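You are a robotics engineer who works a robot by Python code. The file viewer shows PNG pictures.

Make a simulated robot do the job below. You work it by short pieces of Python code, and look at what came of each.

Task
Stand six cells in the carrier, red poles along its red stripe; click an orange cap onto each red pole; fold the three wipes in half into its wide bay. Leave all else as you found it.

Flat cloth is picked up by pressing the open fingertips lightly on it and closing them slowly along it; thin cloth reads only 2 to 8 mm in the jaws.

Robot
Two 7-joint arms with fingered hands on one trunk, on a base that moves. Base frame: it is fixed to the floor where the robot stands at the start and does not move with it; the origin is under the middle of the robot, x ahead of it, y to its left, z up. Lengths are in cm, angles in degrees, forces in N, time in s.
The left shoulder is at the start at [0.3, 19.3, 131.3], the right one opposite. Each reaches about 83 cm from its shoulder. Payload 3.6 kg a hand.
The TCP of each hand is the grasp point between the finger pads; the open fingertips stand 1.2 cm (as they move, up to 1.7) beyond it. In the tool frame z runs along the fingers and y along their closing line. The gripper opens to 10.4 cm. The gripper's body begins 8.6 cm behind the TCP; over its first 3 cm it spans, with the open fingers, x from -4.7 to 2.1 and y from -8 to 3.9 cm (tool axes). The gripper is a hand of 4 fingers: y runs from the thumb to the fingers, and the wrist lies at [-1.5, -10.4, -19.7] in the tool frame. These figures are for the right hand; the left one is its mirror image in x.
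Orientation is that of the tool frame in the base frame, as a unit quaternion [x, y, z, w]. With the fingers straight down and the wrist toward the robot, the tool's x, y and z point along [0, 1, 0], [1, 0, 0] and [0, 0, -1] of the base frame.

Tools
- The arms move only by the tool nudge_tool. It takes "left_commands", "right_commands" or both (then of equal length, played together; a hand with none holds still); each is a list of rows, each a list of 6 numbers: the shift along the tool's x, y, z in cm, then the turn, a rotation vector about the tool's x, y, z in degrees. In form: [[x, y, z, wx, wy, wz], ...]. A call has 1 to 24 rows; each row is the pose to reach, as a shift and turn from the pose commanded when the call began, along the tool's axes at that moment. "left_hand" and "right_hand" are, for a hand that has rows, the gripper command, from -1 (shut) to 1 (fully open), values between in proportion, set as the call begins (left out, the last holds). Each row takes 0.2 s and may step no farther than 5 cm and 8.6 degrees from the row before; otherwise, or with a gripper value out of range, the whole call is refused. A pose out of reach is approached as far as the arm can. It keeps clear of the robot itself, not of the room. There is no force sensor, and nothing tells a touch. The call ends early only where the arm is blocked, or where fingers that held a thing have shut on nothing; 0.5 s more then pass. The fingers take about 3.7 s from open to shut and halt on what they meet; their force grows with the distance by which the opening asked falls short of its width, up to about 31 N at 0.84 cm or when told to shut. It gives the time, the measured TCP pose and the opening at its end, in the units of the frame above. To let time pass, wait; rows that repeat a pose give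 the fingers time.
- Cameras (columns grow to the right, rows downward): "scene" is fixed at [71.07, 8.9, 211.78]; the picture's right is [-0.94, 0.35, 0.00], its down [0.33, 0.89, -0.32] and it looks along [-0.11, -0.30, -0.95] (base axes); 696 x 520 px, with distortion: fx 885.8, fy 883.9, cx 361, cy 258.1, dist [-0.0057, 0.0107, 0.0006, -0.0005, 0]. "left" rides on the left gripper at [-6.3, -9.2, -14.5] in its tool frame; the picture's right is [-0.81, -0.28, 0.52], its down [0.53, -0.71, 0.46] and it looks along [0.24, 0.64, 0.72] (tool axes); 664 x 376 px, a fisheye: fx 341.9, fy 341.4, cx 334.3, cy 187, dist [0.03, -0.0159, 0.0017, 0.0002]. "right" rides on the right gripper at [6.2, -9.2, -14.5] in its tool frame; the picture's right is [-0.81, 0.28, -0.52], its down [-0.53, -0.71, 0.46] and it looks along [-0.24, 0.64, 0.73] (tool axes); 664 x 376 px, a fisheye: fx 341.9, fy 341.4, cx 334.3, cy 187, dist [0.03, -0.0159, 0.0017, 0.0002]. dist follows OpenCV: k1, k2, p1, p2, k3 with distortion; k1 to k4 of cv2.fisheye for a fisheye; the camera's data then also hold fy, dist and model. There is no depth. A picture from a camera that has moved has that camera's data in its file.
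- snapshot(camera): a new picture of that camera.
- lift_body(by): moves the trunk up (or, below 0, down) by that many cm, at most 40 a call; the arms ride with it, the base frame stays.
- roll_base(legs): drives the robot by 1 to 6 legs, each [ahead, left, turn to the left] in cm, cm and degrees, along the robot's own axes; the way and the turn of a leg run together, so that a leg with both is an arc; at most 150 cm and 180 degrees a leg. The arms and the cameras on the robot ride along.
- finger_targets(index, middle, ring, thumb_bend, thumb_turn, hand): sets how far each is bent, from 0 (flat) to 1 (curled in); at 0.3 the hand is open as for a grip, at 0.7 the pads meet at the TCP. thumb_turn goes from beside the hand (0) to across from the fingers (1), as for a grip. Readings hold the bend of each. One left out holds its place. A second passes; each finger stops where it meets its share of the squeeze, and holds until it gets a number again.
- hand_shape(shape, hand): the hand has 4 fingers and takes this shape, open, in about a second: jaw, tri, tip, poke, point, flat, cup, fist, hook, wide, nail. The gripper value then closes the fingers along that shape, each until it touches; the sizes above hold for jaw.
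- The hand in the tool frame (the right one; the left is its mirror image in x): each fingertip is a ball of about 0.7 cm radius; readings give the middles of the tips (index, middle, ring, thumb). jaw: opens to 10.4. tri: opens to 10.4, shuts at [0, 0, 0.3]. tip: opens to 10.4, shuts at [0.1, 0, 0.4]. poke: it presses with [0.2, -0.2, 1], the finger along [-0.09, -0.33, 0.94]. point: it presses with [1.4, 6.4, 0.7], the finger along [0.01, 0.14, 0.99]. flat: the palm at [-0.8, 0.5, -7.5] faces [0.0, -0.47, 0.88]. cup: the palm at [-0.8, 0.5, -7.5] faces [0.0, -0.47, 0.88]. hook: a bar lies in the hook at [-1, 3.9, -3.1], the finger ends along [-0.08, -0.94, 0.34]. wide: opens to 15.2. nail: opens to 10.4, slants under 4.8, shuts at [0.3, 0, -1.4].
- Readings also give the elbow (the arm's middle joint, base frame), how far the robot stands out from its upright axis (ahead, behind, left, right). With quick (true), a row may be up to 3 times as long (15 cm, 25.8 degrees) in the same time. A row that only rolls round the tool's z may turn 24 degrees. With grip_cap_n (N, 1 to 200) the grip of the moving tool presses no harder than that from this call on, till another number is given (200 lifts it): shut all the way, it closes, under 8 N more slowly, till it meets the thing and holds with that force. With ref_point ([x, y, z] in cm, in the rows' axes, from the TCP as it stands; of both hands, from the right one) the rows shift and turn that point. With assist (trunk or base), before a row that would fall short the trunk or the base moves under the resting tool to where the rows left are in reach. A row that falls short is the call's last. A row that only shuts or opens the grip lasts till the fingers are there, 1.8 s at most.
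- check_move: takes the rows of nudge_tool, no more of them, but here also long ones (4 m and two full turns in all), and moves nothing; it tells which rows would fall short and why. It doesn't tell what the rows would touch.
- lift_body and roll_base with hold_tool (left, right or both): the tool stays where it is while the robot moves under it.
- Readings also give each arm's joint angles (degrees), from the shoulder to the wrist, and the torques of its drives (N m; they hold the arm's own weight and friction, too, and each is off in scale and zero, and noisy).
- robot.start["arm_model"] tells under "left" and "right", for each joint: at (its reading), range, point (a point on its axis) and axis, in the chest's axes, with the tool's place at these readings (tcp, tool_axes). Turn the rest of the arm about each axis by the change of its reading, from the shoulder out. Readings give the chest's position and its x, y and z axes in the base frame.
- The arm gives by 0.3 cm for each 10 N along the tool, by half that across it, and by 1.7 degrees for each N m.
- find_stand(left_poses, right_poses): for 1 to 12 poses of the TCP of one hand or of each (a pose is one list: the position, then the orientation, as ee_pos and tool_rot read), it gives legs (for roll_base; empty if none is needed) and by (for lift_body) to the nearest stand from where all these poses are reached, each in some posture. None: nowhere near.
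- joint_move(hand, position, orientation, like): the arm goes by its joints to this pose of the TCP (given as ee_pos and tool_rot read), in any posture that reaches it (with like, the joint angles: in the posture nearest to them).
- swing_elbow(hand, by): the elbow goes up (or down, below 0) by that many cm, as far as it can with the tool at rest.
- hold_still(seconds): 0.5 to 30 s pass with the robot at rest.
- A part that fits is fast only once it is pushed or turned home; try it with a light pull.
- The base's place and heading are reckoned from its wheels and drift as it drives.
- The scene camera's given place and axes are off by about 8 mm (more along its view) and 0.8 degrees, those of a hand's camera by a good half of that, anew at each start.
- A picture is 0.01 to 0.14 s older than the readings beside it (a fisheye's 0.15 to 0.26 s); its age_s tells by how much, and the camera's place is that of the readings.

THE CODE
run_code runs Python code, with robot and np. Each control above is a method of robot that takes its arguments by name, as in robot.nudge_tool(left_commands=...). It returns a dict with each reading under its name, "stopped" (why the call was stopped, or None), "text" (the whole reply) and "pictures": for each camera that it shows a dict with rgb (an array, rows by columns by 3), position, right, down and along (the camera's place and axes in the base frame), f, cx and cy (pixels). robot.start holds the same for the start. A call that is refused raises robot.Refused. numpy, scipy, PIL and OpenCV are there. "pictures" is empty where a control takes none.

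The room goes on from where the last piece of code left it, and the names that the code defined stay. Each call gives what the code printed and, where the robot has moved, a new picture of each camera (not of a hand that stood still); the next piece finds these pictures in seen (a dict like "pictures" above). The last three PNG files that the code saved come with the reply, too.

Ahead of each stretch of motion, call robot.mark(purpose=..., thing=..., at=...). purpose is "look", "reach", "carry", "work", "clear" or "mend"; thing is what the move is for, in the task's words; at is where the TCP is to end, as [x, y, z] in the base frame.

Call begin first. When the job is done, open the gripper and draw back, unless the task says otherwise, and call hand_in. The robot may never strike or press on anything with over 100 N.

Request:
begin()

```text
The code runs in /workdir/runs/start0.
t: 0.0
left_ee_pos: [48.23, -4.67, 108.69]
left_tool_rot: [0.706, 0.708, -0.001, -0.001]
left_width: 10.36
left_shape: jaw
left_bend: [0.3, 0.3, 0.3, 0.3, 0.97]
left_fingertips: [[-0.62, 5.74, 0.32], [1.1, 5.9, 0.42], [2.84, 6.02, 0.01], [-0.03, -5.91, 0.19]]
left_joint angles: [85.8, 15.3, -82.2, 97.8, -136.3, 89.9, -100.6]
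left_joint torques: [15.71, 0.06, 6.53, 1.09, -0.73, -0.38, 0.11]
left_elbow: [30.6, 24.7, 125.8]
right_ee_pos: [31.32, -36.94, 107.14]
right_tool_rot: [0.706, 0.708, 0.001, -0.001]
right_width: 10.36
right_shape: jaw
right_bend: [0.3, 0.3, 0.3, 0.3, 0.97]
right_fingertips: [[0.65, 5.78, 0.36], [-1.19, 5.89, 0.42], [-2.83, 5.87, -0.02], [0.02, -5.86, 0.2]]
right_joint angles: [0.4, 36.0, 34.4, 134.7, 49.0, -100.5, 5.2]
right_joint torques: [5.97, 8.51, 5.28, 4.76, 0.02, 0.82, 0.08]
right_elbow: [-0.1, -38.9, 106.9]
trunk travel left (down, up): [-53.6, 0.0]
robot x, y, heading: [-0.03, 0.11, 0.1]
stands out: [56.0, 26.0, 30.0, 46.0]
chest position: [-1.72, 0.0, 131.54]
chest axes: [[0.993, 0.0, -0.1183], [0.0, 1.0, 0.0], [0.1183, 0.0, 0.993]]
at 0 s; pictures: scene, right, left
```

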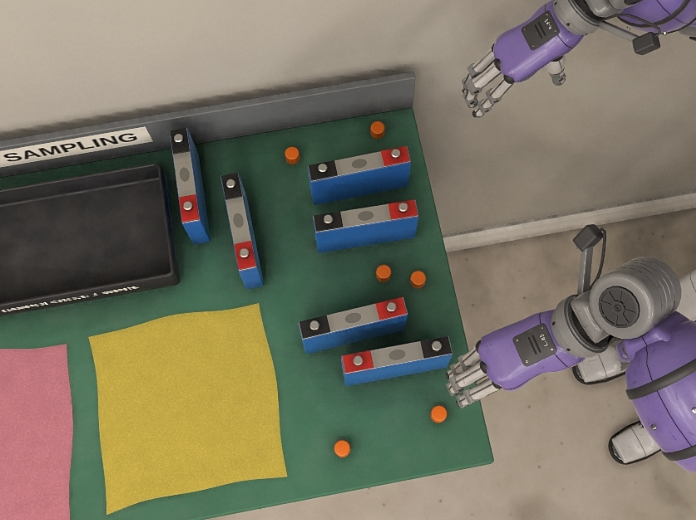

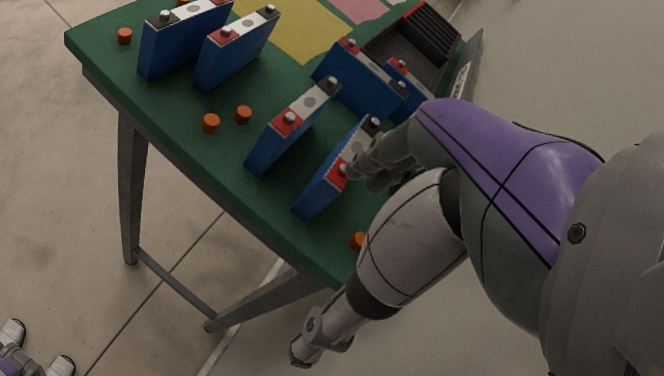

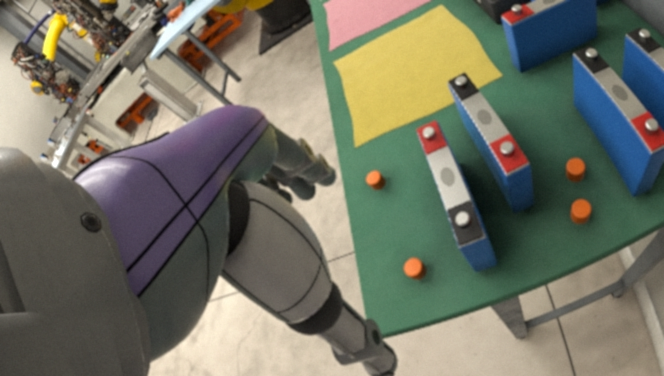

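```python
import os, json
print(os.getcwd())
print([k for k in robot.start.keys()])
for k,v in robot.start.items():
    if k not in ('pictures','text'): print(k, v)
for c,p in robot.start['pictures'].items():
    print(c, {k:(v if k!='rgb' else v.shape) for k,v in p.items()})
print([m for m in dir(robot) if not m.startswith('_')])
from PIL import Image
for c,p in robot.start['pictures'].items():
    im=Image.fromarray(p['rgb']); im.resize((im.width*2,im.height*2),Image.LANCZOS).save(f's_{c}.png')
```

```text
/workdir/runs/start0
['stopped', 'text', 't', 'left_ee_pos', 'left_tool_rot', 'left_width', 'left_shape', 'left_bend', 'left_fingertips', 'left_joint angles', 'left_joint torques', 'left_elbow', 'right_ee_pos', 'right_tool_rot', 'right_width', 'right_shape', 'right_bend', 'right_fingertips', 'right_joint angles', 'right_joint torques', 'right_elbow', 'trunk travel left (down, up)', 'robot x, y, heading', 'stands out', 'chest position', 'chest axes', 'pictures', 'arm_model']
stopped None
t 0.0
left_ee_pos [48.23, -4.67, 108.69]
left_tool_rot [0.706, 0.708, -0.001, -0.001]
left_width 10.36
left_shape jaw
left_bend [0.3, 0.3, 0.3, 0.3, 0.97]
left_fingertips [[-0.62, 5.74, 0.32], [1.1, 5.9, 0.42], [2.84, 6.02, 0.01], [-0.03, -5.91, 0.19]]
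left_joint angles [85.8, 15.3, -82.2, 97.8, -136.3, 89.9, -100.6]
left_joint torques [15.71, 0.06, 6.53, 1.09, -0.73, -0.38, 0.11]
left_elbow [30.6, 24.7, 125.8]
right_ee_pos [31.32, -36.94, 107.14]
right_tool_rot [0.706, 0.708, 0.001, -0.001]
right_width 10.36
right_shape jaw
right_bend [0.3, 0.3, 0.3, 0.3, 0.97]
right_fingertips [[0.65, 5.78, 0.36], [-1.19, 5.89, 0.42], [-2.83, 5.87, -0.02], [0.02, -5.86, 0.2]]
right_joint angles [0.4, 36.0, 34.4, 134.7, 49.0, -100.5, 5.2]
right_joint torques [5.97, 8.51, 5.28, 4.76, 0.02, 0.82, 0.08]
right_elbow [-0.1, -38.9, 106.9]
trunk travel left (down, up) [-53.6, 0.0]
robot x, y, heading [-0.03, 0.11, 0.1]
stands out [56.0, 26.0, 30.0, 46.0]
chest position [-1.72, 0.0, 131.54]
chest axes [[0.993, 0.0, -0.1183], [0.0, 1.0, 0.0], [0.1183, 0.0, 0.993]]
arm_model {'left': {'at': [85.81, 15.33, -82.15, 97.84, -136.27, 89.85, -100.63], 'range': [[-66.0, 170.0], [-23.0, 147.0], [-147.0, 147.0], [2.0, 144.0], [-164.0, 164.0], [-115.0, 115.0], [-172.0, 172.0]], 'point': [[2.0, 12.46, 0.0], [2.0, 19.26, 0.0], [11.0, 21.73, -0.66], [32.8, 24.72, -1.85], [36.95, 16.05, -0.85], [39.64, -3.19, 1.6], [43.44, -3.18, -2.37]], 'axis': [[0.0, -1.0, 0.0], [0.073, 0.0, 0.9973], [-0.9619, -0.2643, 0.0704], [-0.0363, -0.1316, -0.9906], [-0.1373, 0.9825, -0.1255], [0.7104, 0.186, 0.6787], [-0.6906, -0.0014, 0.7232]], 'slides': [False, False, False, False, False, False, False], 'tcp': [52.31, -4.67, -16.77], 'tool_axes': [[-0.0021, 1.0, 0.0], [0.9932, 0.002, 0.1163], [0.1163, 0.0003, -0.9932]]}, 'right': {'at': [0.38, 35.96, 34.35, 134.73, 49.01, -100.48, 5.19], 'range': [[-66.0, 170.0], [-23.0, 147.0], [-147.0, 147.0], [2.0, 144.0], [-164.0, 164.0], [-115.0, 115.0], [-172.0, 172.0]], 'point': [[2.0, -12.46, 0.0], [2.0, -19.26, 0.0], [2.05, -24.76, -7.58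], [4.57, -38.92, -24.27], [11.62, -40.25, -17.8], [23.01, -38.51, -1.96], [26.81, -38.49, -5.93]], 'axis': [[0.0, -1.0, 0.0], [-1.0, 0.0, -0.0066], [0.0053, -0.5873, -0.8094], [-0.5675, -0.6682, 0.4811], [0.5812, 0.0888, 0.8089], [0.0681, -0.9958, 0.0605], [0.6917, 0.0034, -0.7222]], 'slides': [False, False, False, False, False, False, False], 'tcp': [35.7, -36.94, -20.31], 'tool_axes': [[-0.0028, 1.0, 0.0021], [0.993, 0.0025, 0.1178], [0.1178, 0.0024, -0.993]]}}
scene {'position': array([ 71.07,   8.9 , 211.78]), 'right': array([-0.9383,  0.3457,  0.    ]), 'down': array([ 0.3276,  0.8892, -0.3194]), 'along': array([-0.1104, -0.2997, -0.9476]), 'f': 885.8, 'cx': 361.0, 'cy': 258.1, 'fy': 883.9, 'dist': array([-0.0057,  0.0107,  0.0006, -0.0005,  0.    ]), 'model': 'radial', 'age_s': 0.029, 'rgb': (520, 696, 3)}
right {'position': array([ 22.16, -30.8 , 121.62]), 'right': array([ 0.2777, -0.8105,  0.5156]), 'down': array([-0.7117, -0.5341, -0.4563]), 'along': array([ 0.6453, -0.2403, -0.7252]), 'f': 341.9, 'cx': 334.3, 'cy': 187.0, 'fy': 341.4, 'dist': array([ 0.03  , -0.0159,  0.0017,  0.0002]), 'model': 'fisheye', 'age_s': 0.214, 'rgb': (376, 664, 3)}
left {'position': array([ 39.02, -10.94, 123.09]), 'right': array([-0.2739, -0.8111, -0.5169]), 'down': array([-0.7154,  0.5309, -0.4542]), 'along': array([ 0.6428,  0.2453, -0.7256]), 'f': 341.9, 'cx': 334.3, 'cy': 187.0, 'fy': 341.4, 'dist': array([ 0.03  , -0.0159,  0.0017,  0.0002]), 'model': 'fisheye', 'age_s': 0.246, 'rgb': (376, 664, 3)}
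['Refused', 'start']
at 0 s; pictures: s_scene.png, s_right.png, s_left.png
```

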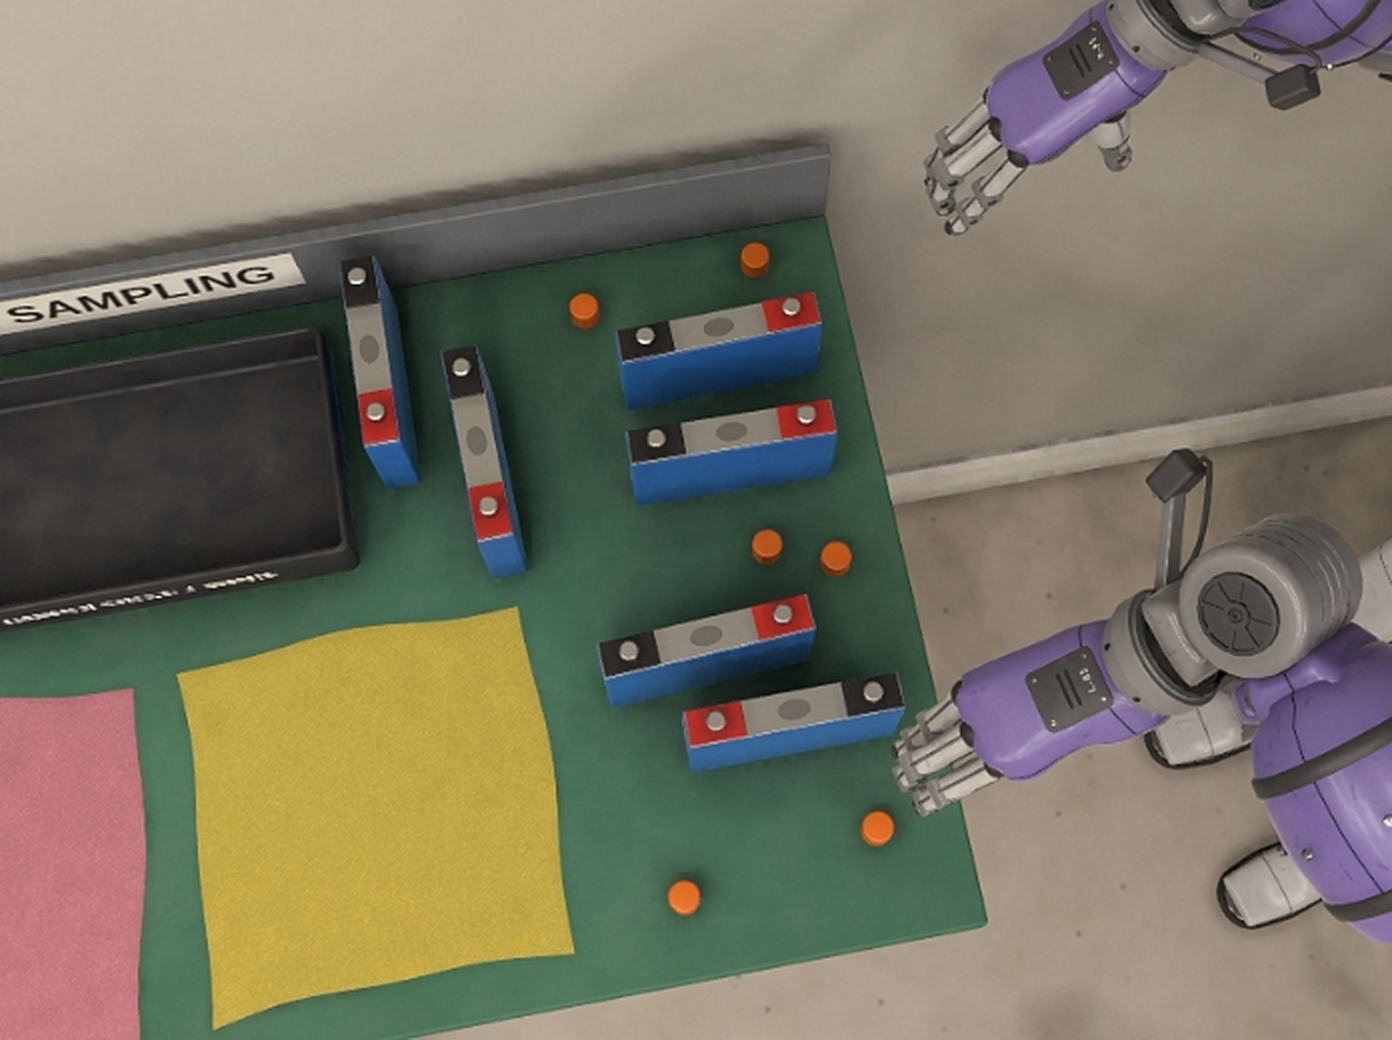

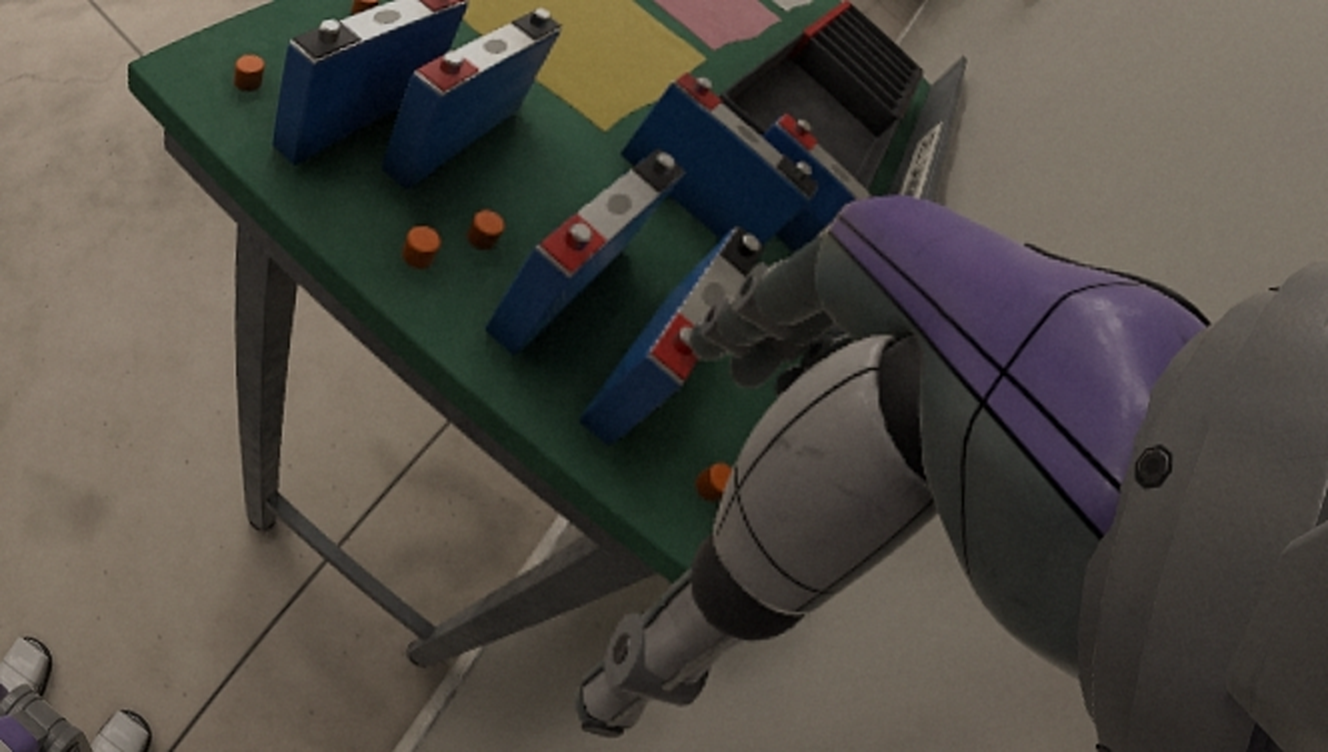

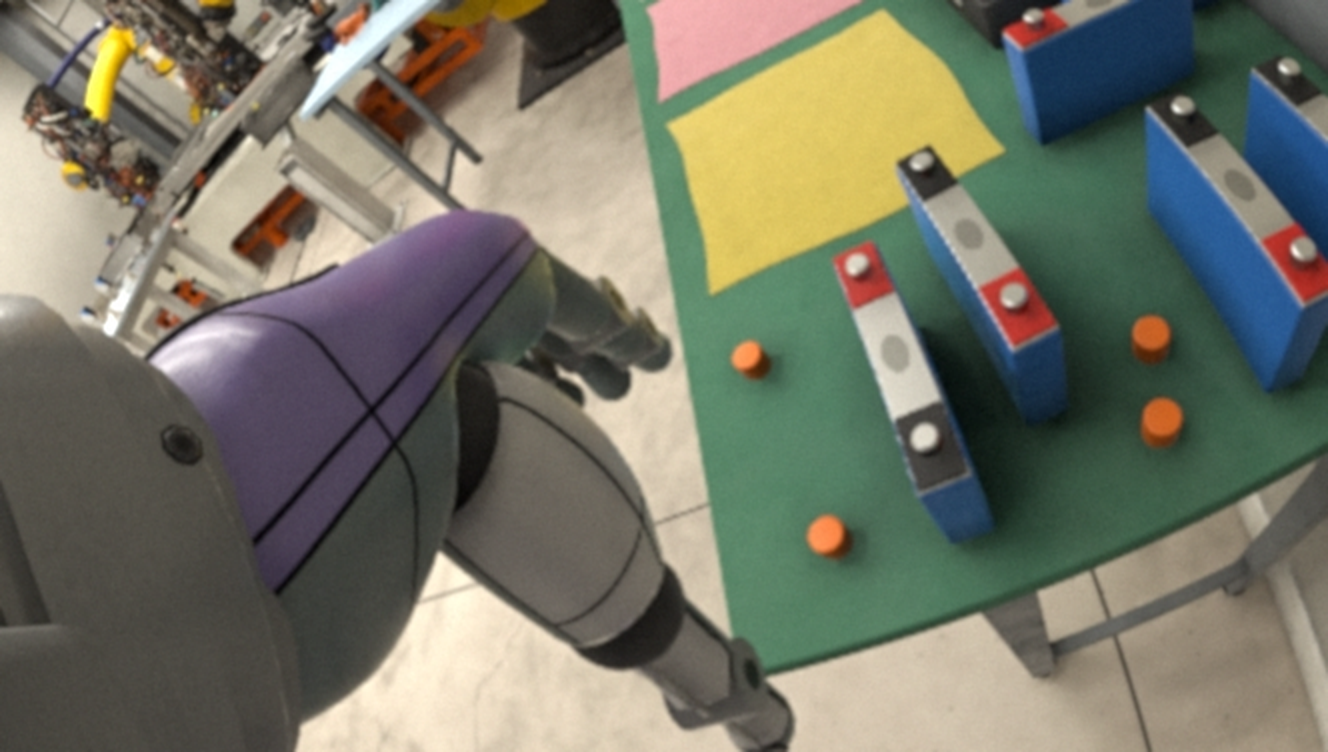

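```python
import cv2
from scipy.spatial.transform import Rotation as Rot
from scipy.optimize import least_squares
from PIL import Image, ImageDraw
np.set_printoptions(precision=2,suppress=True,linewidth=160)
def camR(p): return np.array([p['right'],p['down'],p['along']],float)
def Kof(p): return np.array([[p['f'],0,p['cx']],[0,p['fy'],p['cy']],[0,0,1.]])
def ray(p,uv):
    pts=np.array(uv,float).reshape(-1,1,2)
    if p['model']=='fisheye':
        x=(pts[:,0,0]-p['cx'])/p['f']; y=(pts[:,0,1]-p['cy'])/p['fy']
        td=np.hypot(x,y); th=td.copy(); k=p['dist']
        for _ in range(20):
            th=td/(1+k[0]*th**2+k[1]*th**4+k[2]*th**6+k[3]*th**8)
        s=np.sin(th)/np.maximum(td,1e-9)
        d=np.stack([x*s,y*s,np.cos(th)],1)
    else:
        n=cv2.undistortPoints(pts,Kof(p),np.array(p['dist'],float)).reshape(-1,2)
        d=np.c_[n,np.ones(len(n))]
    d=d@camR(p); d/=np.linalg.norm(d,axis=1)[:,None]
    return d[0] if np.ndim(uv)==1 else d
def proj(p,X):
    X=np.array(X,float); one=X.ndim==1
    c=(X.reshape(-1,3)-p['position'])@camR(p).T
    if p['model']=='fisheye':
        r=np.hypot(c[:,0],c[:,1]); th=np.arctan2(r,c[:,2]); k=p['dist']
        td=th*(1+k[0]*th**2+k[1]*th**4+k[2]*th**6+k[3]*th**8)
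        s=td/np.maximum(r,1e-9)
        uv=np.c_[c[:,0]*s*p['f']+p['cx'],c[:,1]*s*p['fy']+p['cy']]
    else:
        uv=cv2.projectPoints(c,np.zeros(3),np.zeros(3),Kof(p),np.array(p['dist'],float))[0].reshape(-1,2)
    return uv[0] if one else uv
def onz(p,uv,z):
    d=ray(p,uv); o=np.array(p['position'],float)
    if d.ndim==1: return o+d*(z-o[2])/d[2]
    return o+d*((z-o[2])/d[:,2])[:,None]
def tri(obs):
    A=np.zeros((3,3)); b=np.zeros(3)
    for p,uv in obs:
        d=ray(p,uv); M=np.eye(3)-np.outer(d,d); A+=M; b+=M@p['position']
    X=np.linalg.solve(A,b)
    return X,[float(np.round(np.linalg.norm(np.cross(ray(p,uv),X-p['position'])),2)) for p,uv in obs]
def crop(p,box,s=4,name='c.png',grid=20,gain=1.0,marks=None):
    im=p['rgb'] if isinstance(p,dict) else p
    if gain!=1.0: im=(255*(im/255.)**(1/gain)).astype(np.uint8)
    x0,y0,x1,y1=box
    I=Image.fromarray(im).crop(box).resize((int((x1-x0)*s),int((y1-y0)*s)),Image.BICUBIC)
    d=ImageDraw.Draw(I)
    if grid:
        for x in range((x0//grid+1)*grid,x1,grid):
            X=(x-x0+.5)*s; d.line([(X,0),(X,8)],fill=(255,255,0)); d.text((X+2,8),str(x),fill=(255,255,0))
        for y in range((y0//grid+1)*grid,y1,grid):
            Y=(y-y0+.5)*s; d.line([(0,Y),(8,Y)],fill=(255,255,0)); d.text((10,Y-4),str(y),fill=(255,255,0))
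    if marks is not None:
        for u,v in marks:
            X=(u-x0+.5)*s;Y=(v-y0+.5)*s; d.line([(X-4,Y),(X+4,Y)],fill=(0,255,255)); d.line([(X,Y-4),(X,Y+4)],fill=(0,255,255))
    I.save(name); return I
P0=robot.start['pictures']; S0,L0,R0=P0['scene'],P0['left'],P0['right']
h=lambda u,v:(u/2-.25,v/2-.25)
pts={
'A_blk':[(S0,h(873,691)),(L0,h(925,437)),(R0,h(330,28))],
'A_red':[(S0,h(716,720)),(L0,h(858,264))],
'B_red':[(S0,h(783,613)),(L0,h(1014,295)),(R0,h(453,60))],
'B_blk':[(S0,h(629,650)),(L0,h(921,160)),(R0,h(541,16))],
'C_red':[(S0,h(806,413)),(L0,h(1303,249)),(R0,h(581,232))],
'C_blk':[(S0,h(656,437)),(L0,h(1183,104)),(R0,h(663,160))],
'D_blk':[(S0,h(645,335)),(L0,h(1289,66)),(R0,h(749,241))],
'E_red':[(S0,h(488,505)),(L0,h(1034,16)),(R0,h(703,83))],
'cap1':[(S0,h(877,826)),(L0,h(827,535)),(R0,h(248,65))],
'cap3':[(S0,h(836,555)),(L0,h(1162,415)),(R0,h(422,239))],
'cap4':[(S0,h(767,543)),(L0,h(1152,332)),(R0,h(487,222))],
'yel_c':[(S0,h(517,606)),(L0,h(1004,150)),(R0,h(606,129))],
'yel_c2':[(S0,h(574,953)),(L0,h(711,294))],
'yel_c3':[(S0,h(178,675)),(L0,h(884,10)),(R0,h(706,65))],
'corner':[(S0,h(987,922)),(R0,h(130,66))],
}
for k,o in pts.items():
    X,e=tri(o); print(k,X,e, tri(o[1:])[0] if len(o)>2 else '')
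crop(R0,(330,0,500,120),s=8,gain=1.8,name='c.png')
```

```text
A_blk [ 52.27 -12.1   96.46] [0.55, 0.7, 0.21] [ 52.22 -11.82  96.36]
A_red [ 62.83 -14.04  95.51] [0.52, 0.52] 
B_red [ 55.97 -19.11  96.32] [0.66, 0.72, 0.29] [ 55.77 -18.79  96.38]
B_blk [ 66.6  -20.36  96.15] [0.6, 0.62, 0.33] [ 66.21 -20.07  96.32]
C_red [ 49.35 -31.87  96.27] [0.91, 0.83, 0.48] [ 49.05 -31.27  96.49]
C_blk [ 59.78 -33.9   96.21] [0.85, 0.67, 0.58] [ 59.04 -33.18  96.68]
D_blk [ 57.94 -41.51  96.15] [0.87, 0.76, 0.68] [ 57.05 -40.48  96.79]
E_red [ 72.32 -33.36  96.1 ] [0.7, 0.69, 0.58] [ 71.15 -32.68  96.69]
cap1 [54.16 -4.77 88.23] [0.47, 0.61, 0.19] [53.92 -4.65 88.38]
cap3 [ 49.72 -23.72  88.27] [0.81, 0.74, 0.26] [ 49.55 -23.32  88.3 ]
cap4 [ 54.06 -26.36  88.11] [0.82, 0.75, 0.38] [ 53.66 -25.9   88.45]
yel_c [ 72.83 -28.8   86.52] [0.63, 0.82, 0.52] [ 71.92 -28.34  87.14]
yel_c2 [77.   -4.2  85.63] [0.34, 0.34] 
yel_c3 [ 97.79 -33.03  85.57] [0.26, 0.49, 0.37] [ 96.9  -32.74  86.  ]
corner [49.66  3.36 86.49] [0.17, 0.17]
at 0 s; pictures: c.png
```

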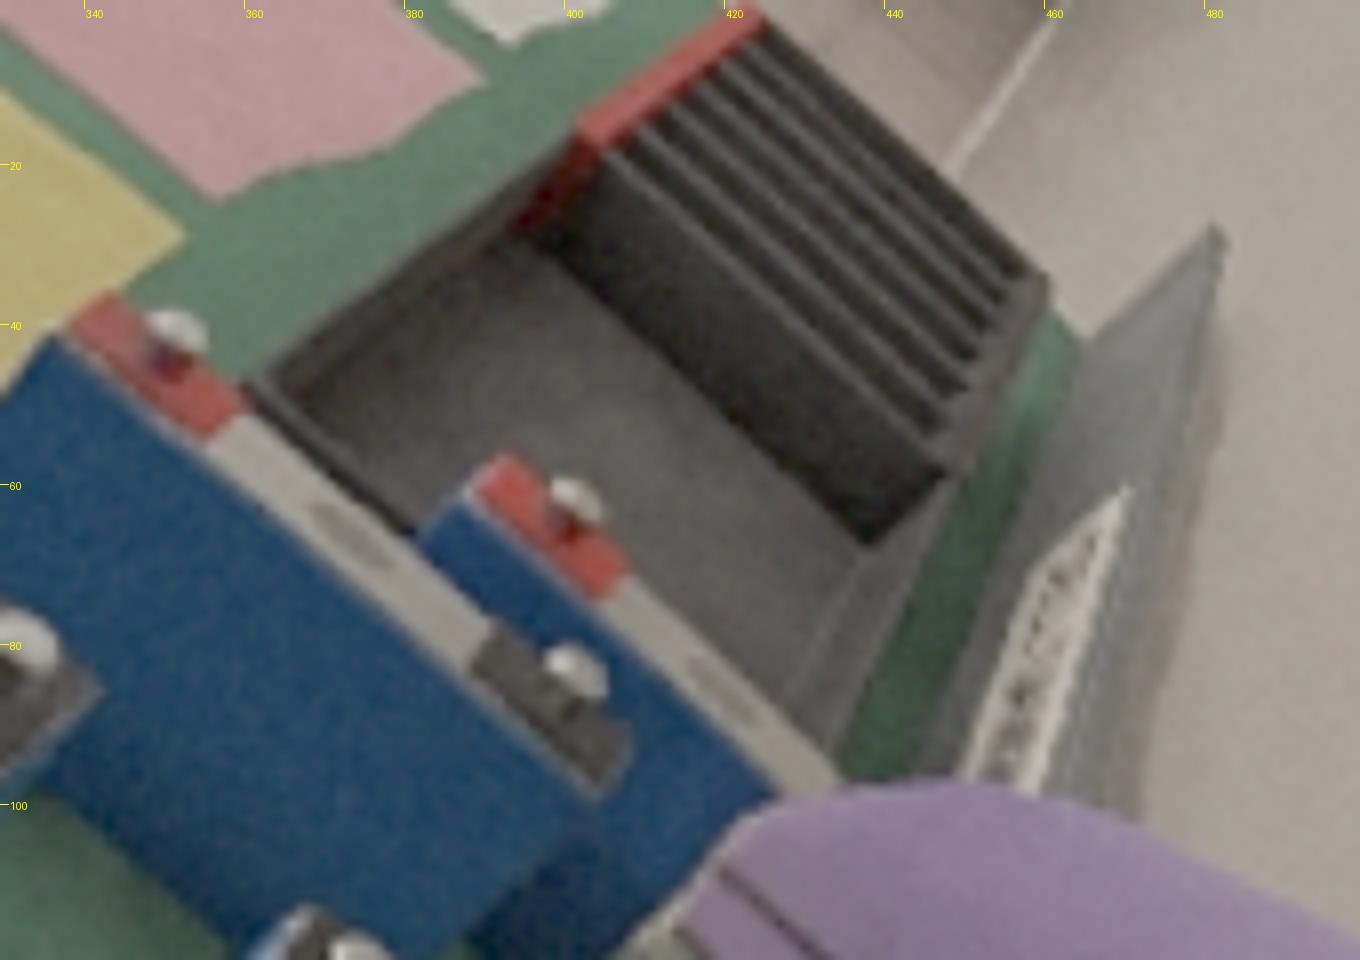

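```python
zt=86.2
for n,uv in dict(fr_corner=h(987,922),fr_left=h(400,1037),back_corner=h(825,214),back_left=h(0,355),y1=h(517,606),y2=h(574,953),y3=h(214,1029),y4=h(178,675),p1=h(133,689),
   car_fr=h(358,567),car_fl=h(0,632)).items():
    print(n,onz(S0,uv,zt))
print('R view')
for n,uv in dict(pink1=(356.5,24.5),pink2=(390,9.5),white=(393,5),yel=(352.5,29),bay_fl=(396,30),bay_bk=(438.5,67.5),tabback=(465,42)).items():
    print(n,onz(R0,uv,zt))
for z in (90,91,92,93):
  print(z,[onz(R0,uv,z) for uv in [(402,15),(424,0),(460,34),(447,58)]])
crop(S0,(0,110,240,330),s=6,gain=1.8,name='c.png')
crop(S0,(280,110,480,400),s=4,gain=1.,name='c2.png')
```

```text
fr_corner [49.49  3.46 86.2 ]
fr_left [89.97 -3.27 86.2 ]
back_corner [ 40.01 -51.86  86.2 ]
back_left [104.21 -62.5   86.2 ]
y1 [ 73.02 -29.53  86.2 ]
y2 [77.07 -4.47 86.2 ]
y3 [101.71  -8.16  86.2 ]
y4 [ 97.73 -33.08  86.2 ]
p1 [101.06 -33.2   86.2 ]
car_fr [ 83.14 -36.46  86.2 ]
car_fl [109.14 -40.74  86.2 ]
R view
pink1 [102.28 -32.6   86.2 ]
pink2 [127.43 -38.41  86.2 ]
white [133.07 -38.62  86.2 ]
yel [ 98.7  -32.43  86.2 ]
bay_fl [116.06 -42.63  86.2 ]
bay_bk [114.27 -58.78  86.2 ]
tabback [156.66 -71.48  86.2 ]
90 [array([118.88, -41.41,  90.  ]), array([149.85, -47.18,  90.  ]), array([146.09, -64.76,  90.  ]), array([114.78, -58.61,  90.  ])]
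91 [array([115.82, -41.08,  91.  ]), array([145.81, -46.66,  91.  ]), array([142.17, -63.69,  91.  ]), array([111.85, -57.73,  91.  ])]
92 [array([112.76, -40.74,  92.  ]), array([141.77, -46.14,  92.  ]), array([138.25, -62.61,  92.  ]), array([108.92, -56.85,  92.  ])]
93 [array([109.7 , -40.41,  93.  ]), array([137.73, -45.62,  93.  ]), array([134.33, -61.54,  93.  ]), array([105.99, -55.97,  93.  ])]
at 0 s; pictures: c.png, c2.png
```

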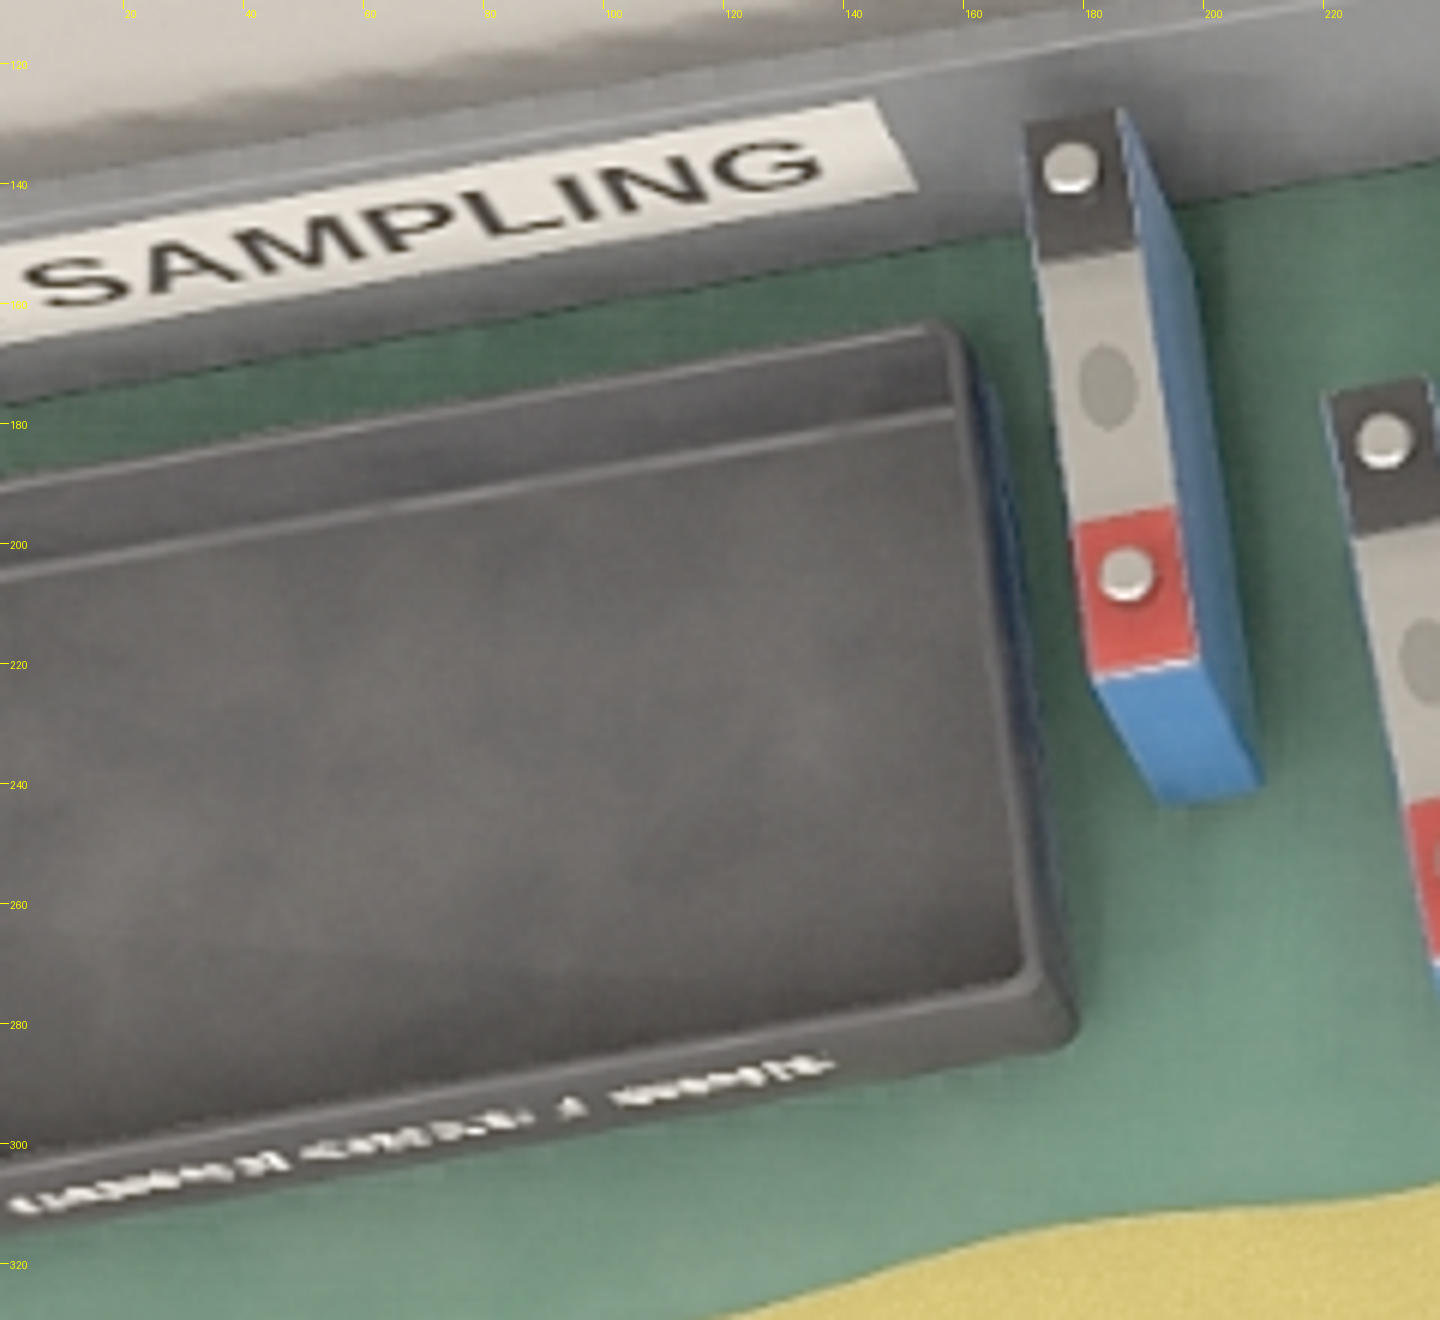

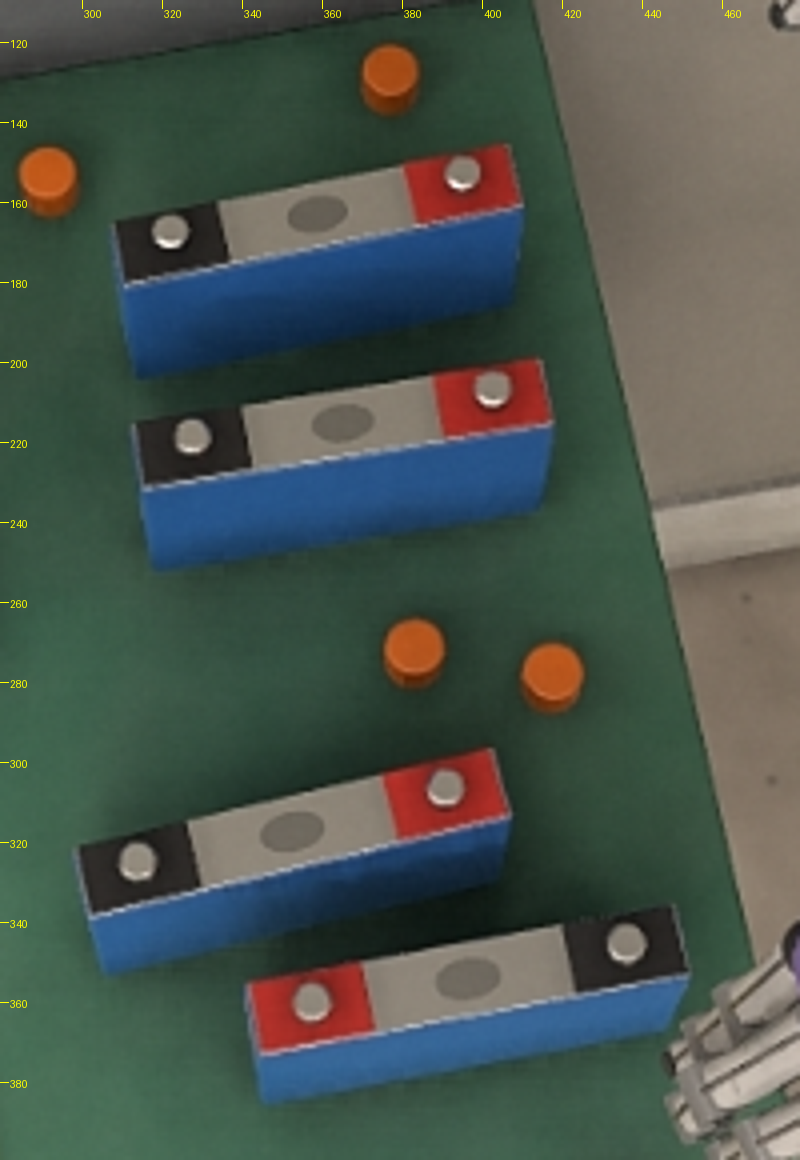

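```python
import time
th=np.radians(-99.45); Wo=np.array([49.49,3.46,0]); WR=Rot.from_euler('z',th).as_matrix()
toW=lambda X:(np.array(X,float)-Wo)@WR
frW=lambda X:np.array(X,float)@WR.T+Wo
poles={'A':[(357.4,359.9),(436.2,345.1)],'B':[(390.9,306),(313.8,324.6)],'C':[(402.5,206.2),(327.5,218.2)],'D':[(395,152.3),(322,167)],'E':[(243.7,252.3),(230.2,182.7)],'F':[(187.1,204.9),(177.7,137.2)]}
for k,(r,b) in poles.items():
    a,c=toW(onz(S0,r,96.3)),toW(onz(S0,b,96.3)); print(k,a,c,(a+c)/2,np.linalg.norm(a-c).round(2),np.degrees(np.arctan2(*(a-c)[1::-1])).round(1))
caps0=[h(877,826),h(684,896),h(836,555),h(767,543),h(584,307),h(755,256)]
for c in caps0: print('cap',toW(onz(S0,c,88.2)))
for n,uv in dict(y1=h(517,606),y2=h(574,953),y3=h(214,1029),y4=h(178,675),car=h(358,567)).items(): print(n,toW(onz(S0,uv,zt)))
print('feet',onz(S0,h(1220,890),3),onz(S0,h(1148,740),3),onz(R0,h(35,640),3),onz(R0,h(135,712),3))
print('legs',toW(onz(R0,h(262,528),0)),toW(onz(R0,h(418,665),0)), 'wall',toW(onz(S0,h(900,502),0)))
print('robot',toW([0,0,0]))
for X in [(115.8,-41.1,91),(145.8,-46.7,91),(142.2,-63.7,91),(156.66,-71.48,86)]: print(toW(X))
def toolR(yaw,tilt=0):
    # tool y heading (deg) in base frame, fingers down
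    a=np.radians(yaw); y=np.array([np.cos(a),np.sin(a),0]); z=np.array([0,0,-1.]); x=np.cross(y,z)
    return np.c_[x,y,z]@Rot.from_euler('x',tilt,degrees=True).as_matrix()
def poseW(X,yaw): return list(frW(X))+list(Rot.from_matrix(toolR(yaw-99.45)).as_quat())
for kw in [dict(left_poses=[poseW((44,10,94),0)]),dict(right_poses=[poseW((45,36,94),90)]),dict(left_poses=[poseW((42,95,94),-90)],right_poses=[poseW((42,80,94),90)])]:
    r=robot.find_stand(**kw); print(r['text'])
```

```text
A [15.41 16.25 96.3 ] [15.42  5.57 96.3 ] [15.42 10.91 96.3 ] 10.68 90.0
B [21.85 10.43 96.3 ] [21.24 21.1  96.3 ] [21.55 15.77 96.3 ] 10.69 -86.8
C [35.81  5.96 96.3 ] [35.99 16.61 96.3 ] [35.9  11.29 96.3 ] 10.66 -91.0
D [44.18  5.33 96.3 ] [43.86 16.01 96.3 ] [44.02 10.67 96.3 ] 10.69 -88.3
E [33.18 28.85 96.3 ] [43.89 29.21 96.3 ] [38.54 29.03 96.3 ] 10.71 -178.1
F [41.66 35.63 96.3 ] [52.4  35.64 96.3 ] [47.03 35.64 96.3 ] 10.74 -179.9
cap [ 7.66  6.31 88.2 ]
cap [ 5.46 20.35 88.2 ]
cap [27.55  5.01 88.2 ]
cap [29.4   9.79 88.2 ]
cap [50.7  19.86 88.2 ]
cap [52.53  6.14 88.2 ]
y1 [28.67 28.63 86.2 ]
y2 [ 3.29 28.51 86.2 ]
y3 [ 2.89 53.42 86.2 ]
y4 [28.13 53.59 86.2 ]
car [33.85 39.75 86.2 ]
feet [8.36 5.87 3.  ] [  8.83 -13.14   3.  ] [10.85  9.49  3.  ] [ 11.25 -10.49   3.  ]
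legs [16.13  3.07  0.  ] [51.79  1.93  0.  ] wall [ 58.95 -15.38   0.  ]
robot [ 11.54 -48.25   0.  ]
[33.07 72.73 91.  ]
[ 33.67 103.24  91.  ]
[ 51.03 102.48  91.  ]
[ 56.33 118.02  86.  ]
legs: [[15.0, -15.0, 0.0]]
by: -20.0
legs: [[15.0, -15.0, 0.0]]
by: -10.0
legs: [[120.0, 0.0, 0.0], [0.0, 0.0, -90.0]]
by: -20.0
at 0 s; pictures: scene
```

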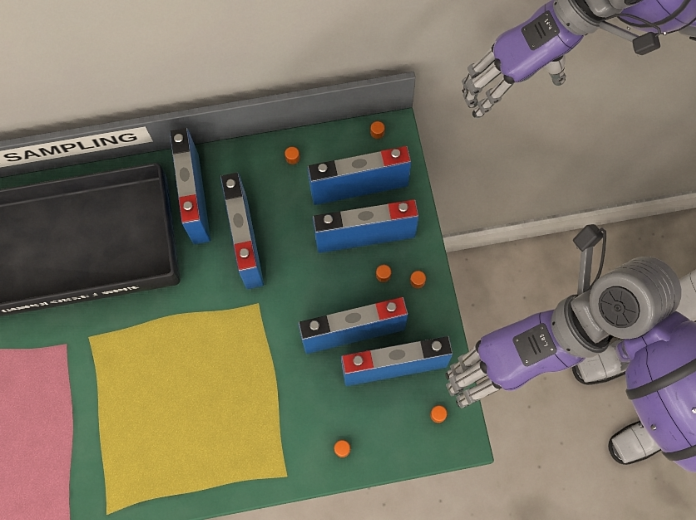

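```python
AM=robot.start['arm_model']
def fk(hand,q,pts=False):
    m=AM[hand]; R=np.eye(3); t=np.zeros(3); P=[]
    for i in range(7):
        a=np.array(m['axis'][i],float); a/=np.linalg.norm(a); p=np.array(m['point'][i],float)
        P.append(R@p+t)
        Ri=cv2.Rodrigues(a*np.radians(q[i]-m['at'][i]))[0]
        t=R@(p-Ri@p)+t; R=R@Ri
    T=R@np.array(m['tcp'])+t; A=R@np.array(m['tool_axes']).T
    return (T,A,P) if pts else (T,A)
for hd in ('left','right'):
    T,A,P=fk(hd,[0]*7,True); print(hd,T,'\n',A,'\n',np.array(P))
def ik(hand,T,A,q0,w=0.002,marg=6):
    rg=np.array(AM[hand]['range']); lo,hi=rg[:,0]+marg,rg[:,1]-marg
    lo[3]=8
    q0=np.clip(q0,lo+.1,hi-.1)
    def f(q):
        t,a=fk(hand,q); return np.r_[t-T,30*Rot.from_matrix(a@A.T).as_rotvec(),w*(q-q0)]
    s=least_squares(f,q0,bounds=(lo,hi),max_nfev=60)
    return s.x,np.linalg.norm(s.fun[:6])
C0=np.array(robot.start['chest position']); CA0=np.array(robot.start['chest axes']).T
for hd in ('left','right'):
    sg=1 if hd=='left' else -1
    for yaw in (0,-90*sg):
        for x in (45,55,60,65):
            T=CA0.T@(np.array([x,15*sg,94.])-C0); A=CA0.T@toolR(yaw)
            q,e=ik(hd,T,A,np.array(AM[hd]['at'])); print(hd,yaw,x,q.round(0),round(e,2),(CA0@fk(hd,q,True)[2][3]+C0).round(0))
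```

```text
left [ -1.52  17.75 -82.03] 
 [[ 0.   0.8 -0.6]
 [ 1.  -0.   0. ]
 [-0.  -0.6 -0.8]] 
 [[  2.    12.46   0.  ]
 [  2.    19.26   0.  ]
 [  2.    19.26  -9.36]
 [  4.91  19.26 -31.2 ]
 [  2.    19.26 -40.41]
 [  2.01  19.26 -59.99]
 [  2.01  19.26 -65.49]]
right [ -1.53 -17.77 -82.04] 
 [[ 0.   0.8 -0.6]
 [ 1.  -0.   0. ]
 [ 0.  -0.6 -0.8]] 
 [[  2.   -12.46   0.  ]
 [  2.   -19.26   0.  ]
 [  2.   -19.26  -9.37]
 [  4.92 -19.26 -31.2 ]
 [  2.01 -19.26 -40.42]
 [  2.   -19.26 -60.  ]
 [  2.   -19.26 -65.5 ]]
left 0 45 [  70.   49.  -91.  112. -151.   65. -102.] 0.0 [ 21.  41. 121.]
left 0 55 [  74.   38.  -88.   86. -142.   56. -116.] 0.0 [ 25.  36. 121.]
left 0 60 [  75.   31.  -86.   70. -136.   52. -126.] 0.0 [ 27.  33. 121.]
left 0 65 [  76.   20.  -82.   48. -129.   46. -140.] 0.0 [ 29.  27. 121.]
left -90 45 [ 104.   40. -141.  105. -132.    4. -166.] 10.86 [ 25.  38. 132.]
left -90 55 [  76.   14. -141.    8. -158.  -76. -119.] 10.29 [ 28.  25. 118.]
left -90 60 [  77.   13. -141.    8. -158.  -72. -119.] 10.61 [ 29.  25. 119.]
left -90 65 [  80.   13. -141.   11. -158.  -66. -119.] 12.15 [ 29.  24. 120.]
right 0 45 [ 18.   9. -12. 112.   3. -85.  15.] 0.0 [  9. -24. 102.]
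right 0 55 [ 35.   5. -11.  86.   3. -77.  11.] 0.0 [ 17. -22. 105.]
right 0 60 [ 44.   3. -10.  70.   3. -70.   9.] 0.0 [ 21. -20. 108.]
right 0 65 [ 56.   1.  -9.  48.   3. -60.   7.] 0.0 [ 26. -19. 113.]
right 90 45 [  38.   15.   -8.   80.   56. -102.  -74.] 0.0 [ 18. -27. 107.]
right 90 55 [ 64.   7.  -1.  33.  42. -93. -94.] 0.01 [ 28. -23. 117.]
right 90 60 [ 76.   9. -41.  11.  79. -78. -99.] 3.0 [ 30. -22. 123.]
right 90 65 [ 78.   9. -44.  11.  82. -74. -99.] 6.88 [ 30. -22. 123.]
at 0 s; pictures: none, as the robot has not moved
```

```python
def poseB(X,yaw): return list(map(float,X))+list(Rot.from_matrix(toolR(yaw)).as_quat())
for yaw,z in ((90,95),(90,104),(0,87),(45,98)):
  for x in (58,62,66,70,74,78,82,86):
    r=robot.find_stand(right_poses=[poseB((x,-15,z),yaw)]); print(yaw,z,x,r['text'].replace('\n',' '))
```

```text
90 95 58 legs: [[7.5, 0.0, 0.0]] by: -10.0
90 95 62 legs: [[15.0, 0.0, 0.0]] by: -10.0
90 95 66 legs: [[15.0, 0.0, 0.0]] by: -10.0
90 95 70 legs: [[22.5, 7.5, 0.0]] by: -10.0
90 95 74 legs: [[22.5, 7.5, 0.0]] by: -20.0
90 95 78 legs: [[30.0, 15.0, 0.0]] by: -10.0
90 95 82 legs: [[37.5, 22.5, 0.0]] by: -20.0
90 95 86 legs: [[45.0, 22.5, 0.0]] by: -10.0
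90 104 58 legs: [[7.5, 0.0, 0.0]] by: -10.0
90 104 62 legs: [[15.0, 0.0, 0.0]] by: -10.0
90 104 66 legs: [[15.0, 0.0, 0.0]] by: -10.0
90 104 70 legs: [[22.5, 7.5, 0.0]] by: -10.0
90 104 74 legs: [[22.5, 7.5, 0.0]] by: -10.0
90 104 78 legs: [[30.0, 15.0, 0.0]] by: -10.0
90 104 82 legs: [[45.0, 22.5, 0.0]] by: 0.0
90 104 86 legs: [[45.0, 22.5, 0.0]] by: -10.0
0 87 58 legs: [] by: -10.0
0 87 62 legs: [] by: -10.0
0 87 66 legs: [] by: -20.0
0 87 70 legs: [[7.5, 0.0, 0.0]] by: -10.0
0 87 74 legs: [[7.5, 0.0, 0.0]] by: -20.0
0 87 78 legs: [[15.0, 0.0, 0.0]] by: -10.0
0 87 82 legs: [[22.5, 7.5, 0.0]] by: -10.0
0 87 86 legs: [[22.5, 7.5, 0.0]] by: -20.0
45 98 58 legs: [] by: -10.0
45 98 62 legs: [] by: -20.0
45 98 66 legs: [[7.5, 0.0, 0.0]] by: -10.0
45 98 70 legs: [[15.0, 0.0, 0.0]] by: -10.0
45 98 74 legs: [[15.0, 0.0, 0.0]] by: -10.0
45 98 78 legs: [[22.5, 7.5, 0.0]] by: -10.0
45 98 82 legs: [[22.5, 7.5, 0.0]] by: -10.0
45 98 86 legs: [[30.0, 15.0, 0.0]] by: -10.0
at 0 s; pictures: scene
```

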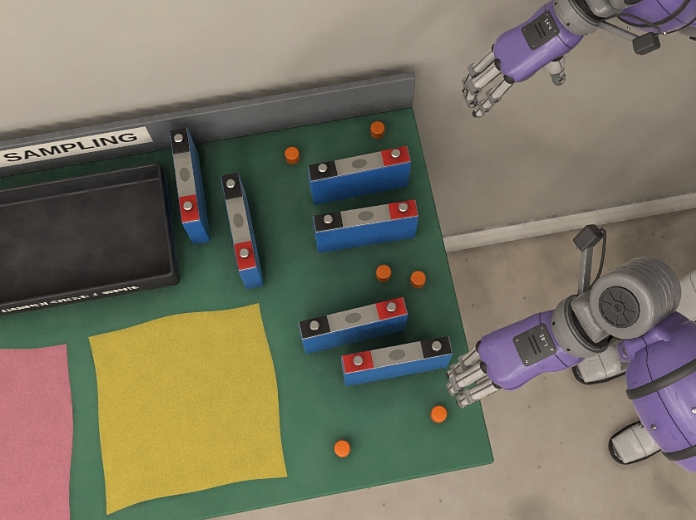

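```python
def toolR(yaw,lean=0,hand='right',pitch=0):
    # tool y heading (deg), fingers down; lean>0: the hand leans toward its index side; pitch>0: about tool x
    a=np.radians(yaw); y=np.array([np.cos(a),np.sin(a),0]); z=np.array([0,0,-1.]); x=np.cross(y,z)
    s=-1 if hand=='right' else 1
    return np.c_[x,y,z]@Rot.from_euler('y',s*lean,degrees=True).as_matrix()@Rot.from_euler('x',pitch,degrees=True).as_matrix()
Bc=frW((21.55,15.77,109)); print(Bc, frW((47.03,35.64,108)))
A=toolR(-96.3,10,'left'); print(A)
Tl=Bc-[25,0,0]
for q0 in ([40,10,30,90,-20,-80,60],[50,10,-40,90,-20,-80,60],[50,20,-60,90,0,-70,40],[60,10,60,90,-60,-70,60]):
    q,e=ik('left',CA0.T@(Tl-C0),CA0.T@A,np.array(q0,float)); print(q.round(0),round(e,2),(CA0@fk('left',q,True)[2][3]+C0).round(0))
for uv in [(260,52),(310,25),(240,80),(200,70),(225,100),(190,120),(130,130)]:
    print(uv,toW(onz(L0,uv,0)))
crop(L0,(100,0,360,140),s=5,name='c.png')
```

```text
[ 61.51 -20.39 109.  ] [ 76.92 -48.78 108.  ]
[[ 0.98 -0.11  0.17]
 [-0.11 -0.99 -0.02]
 [ 0.17  0.   -0.98]]
[ 116.  -17.  141.  109.  -85. -108.  166.] 36.21 [ 30.  12. 139.]
[ 57.  -9. -50.  92.  50. -89. -28.] 0.0 [ 25.  12. 113.]
[ 64.  -4. -58.  92.  58. -82. -23.] 0.0 [ 27.  15. 116.]
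[ 116.  -17.  141.  109.  -85. -108.  166.] 36.21 [ 30.  12. 139.]
(260, 52) [-94.69 277.49   0.  ]
(310, 25) [-39.56 265.77   0.  ]
(240, 80) [-117.26  251.96    0.  ]
(200, 70) [-189.91  342.24   -0.  ]
(225, 100) [-134.07  236.59    0.  ]
(190, 120) [-184.28  247.6     0.  ]
(130, 130) [-345.49  350.3     0.  ]
at 0 s; pictures: c.png
```

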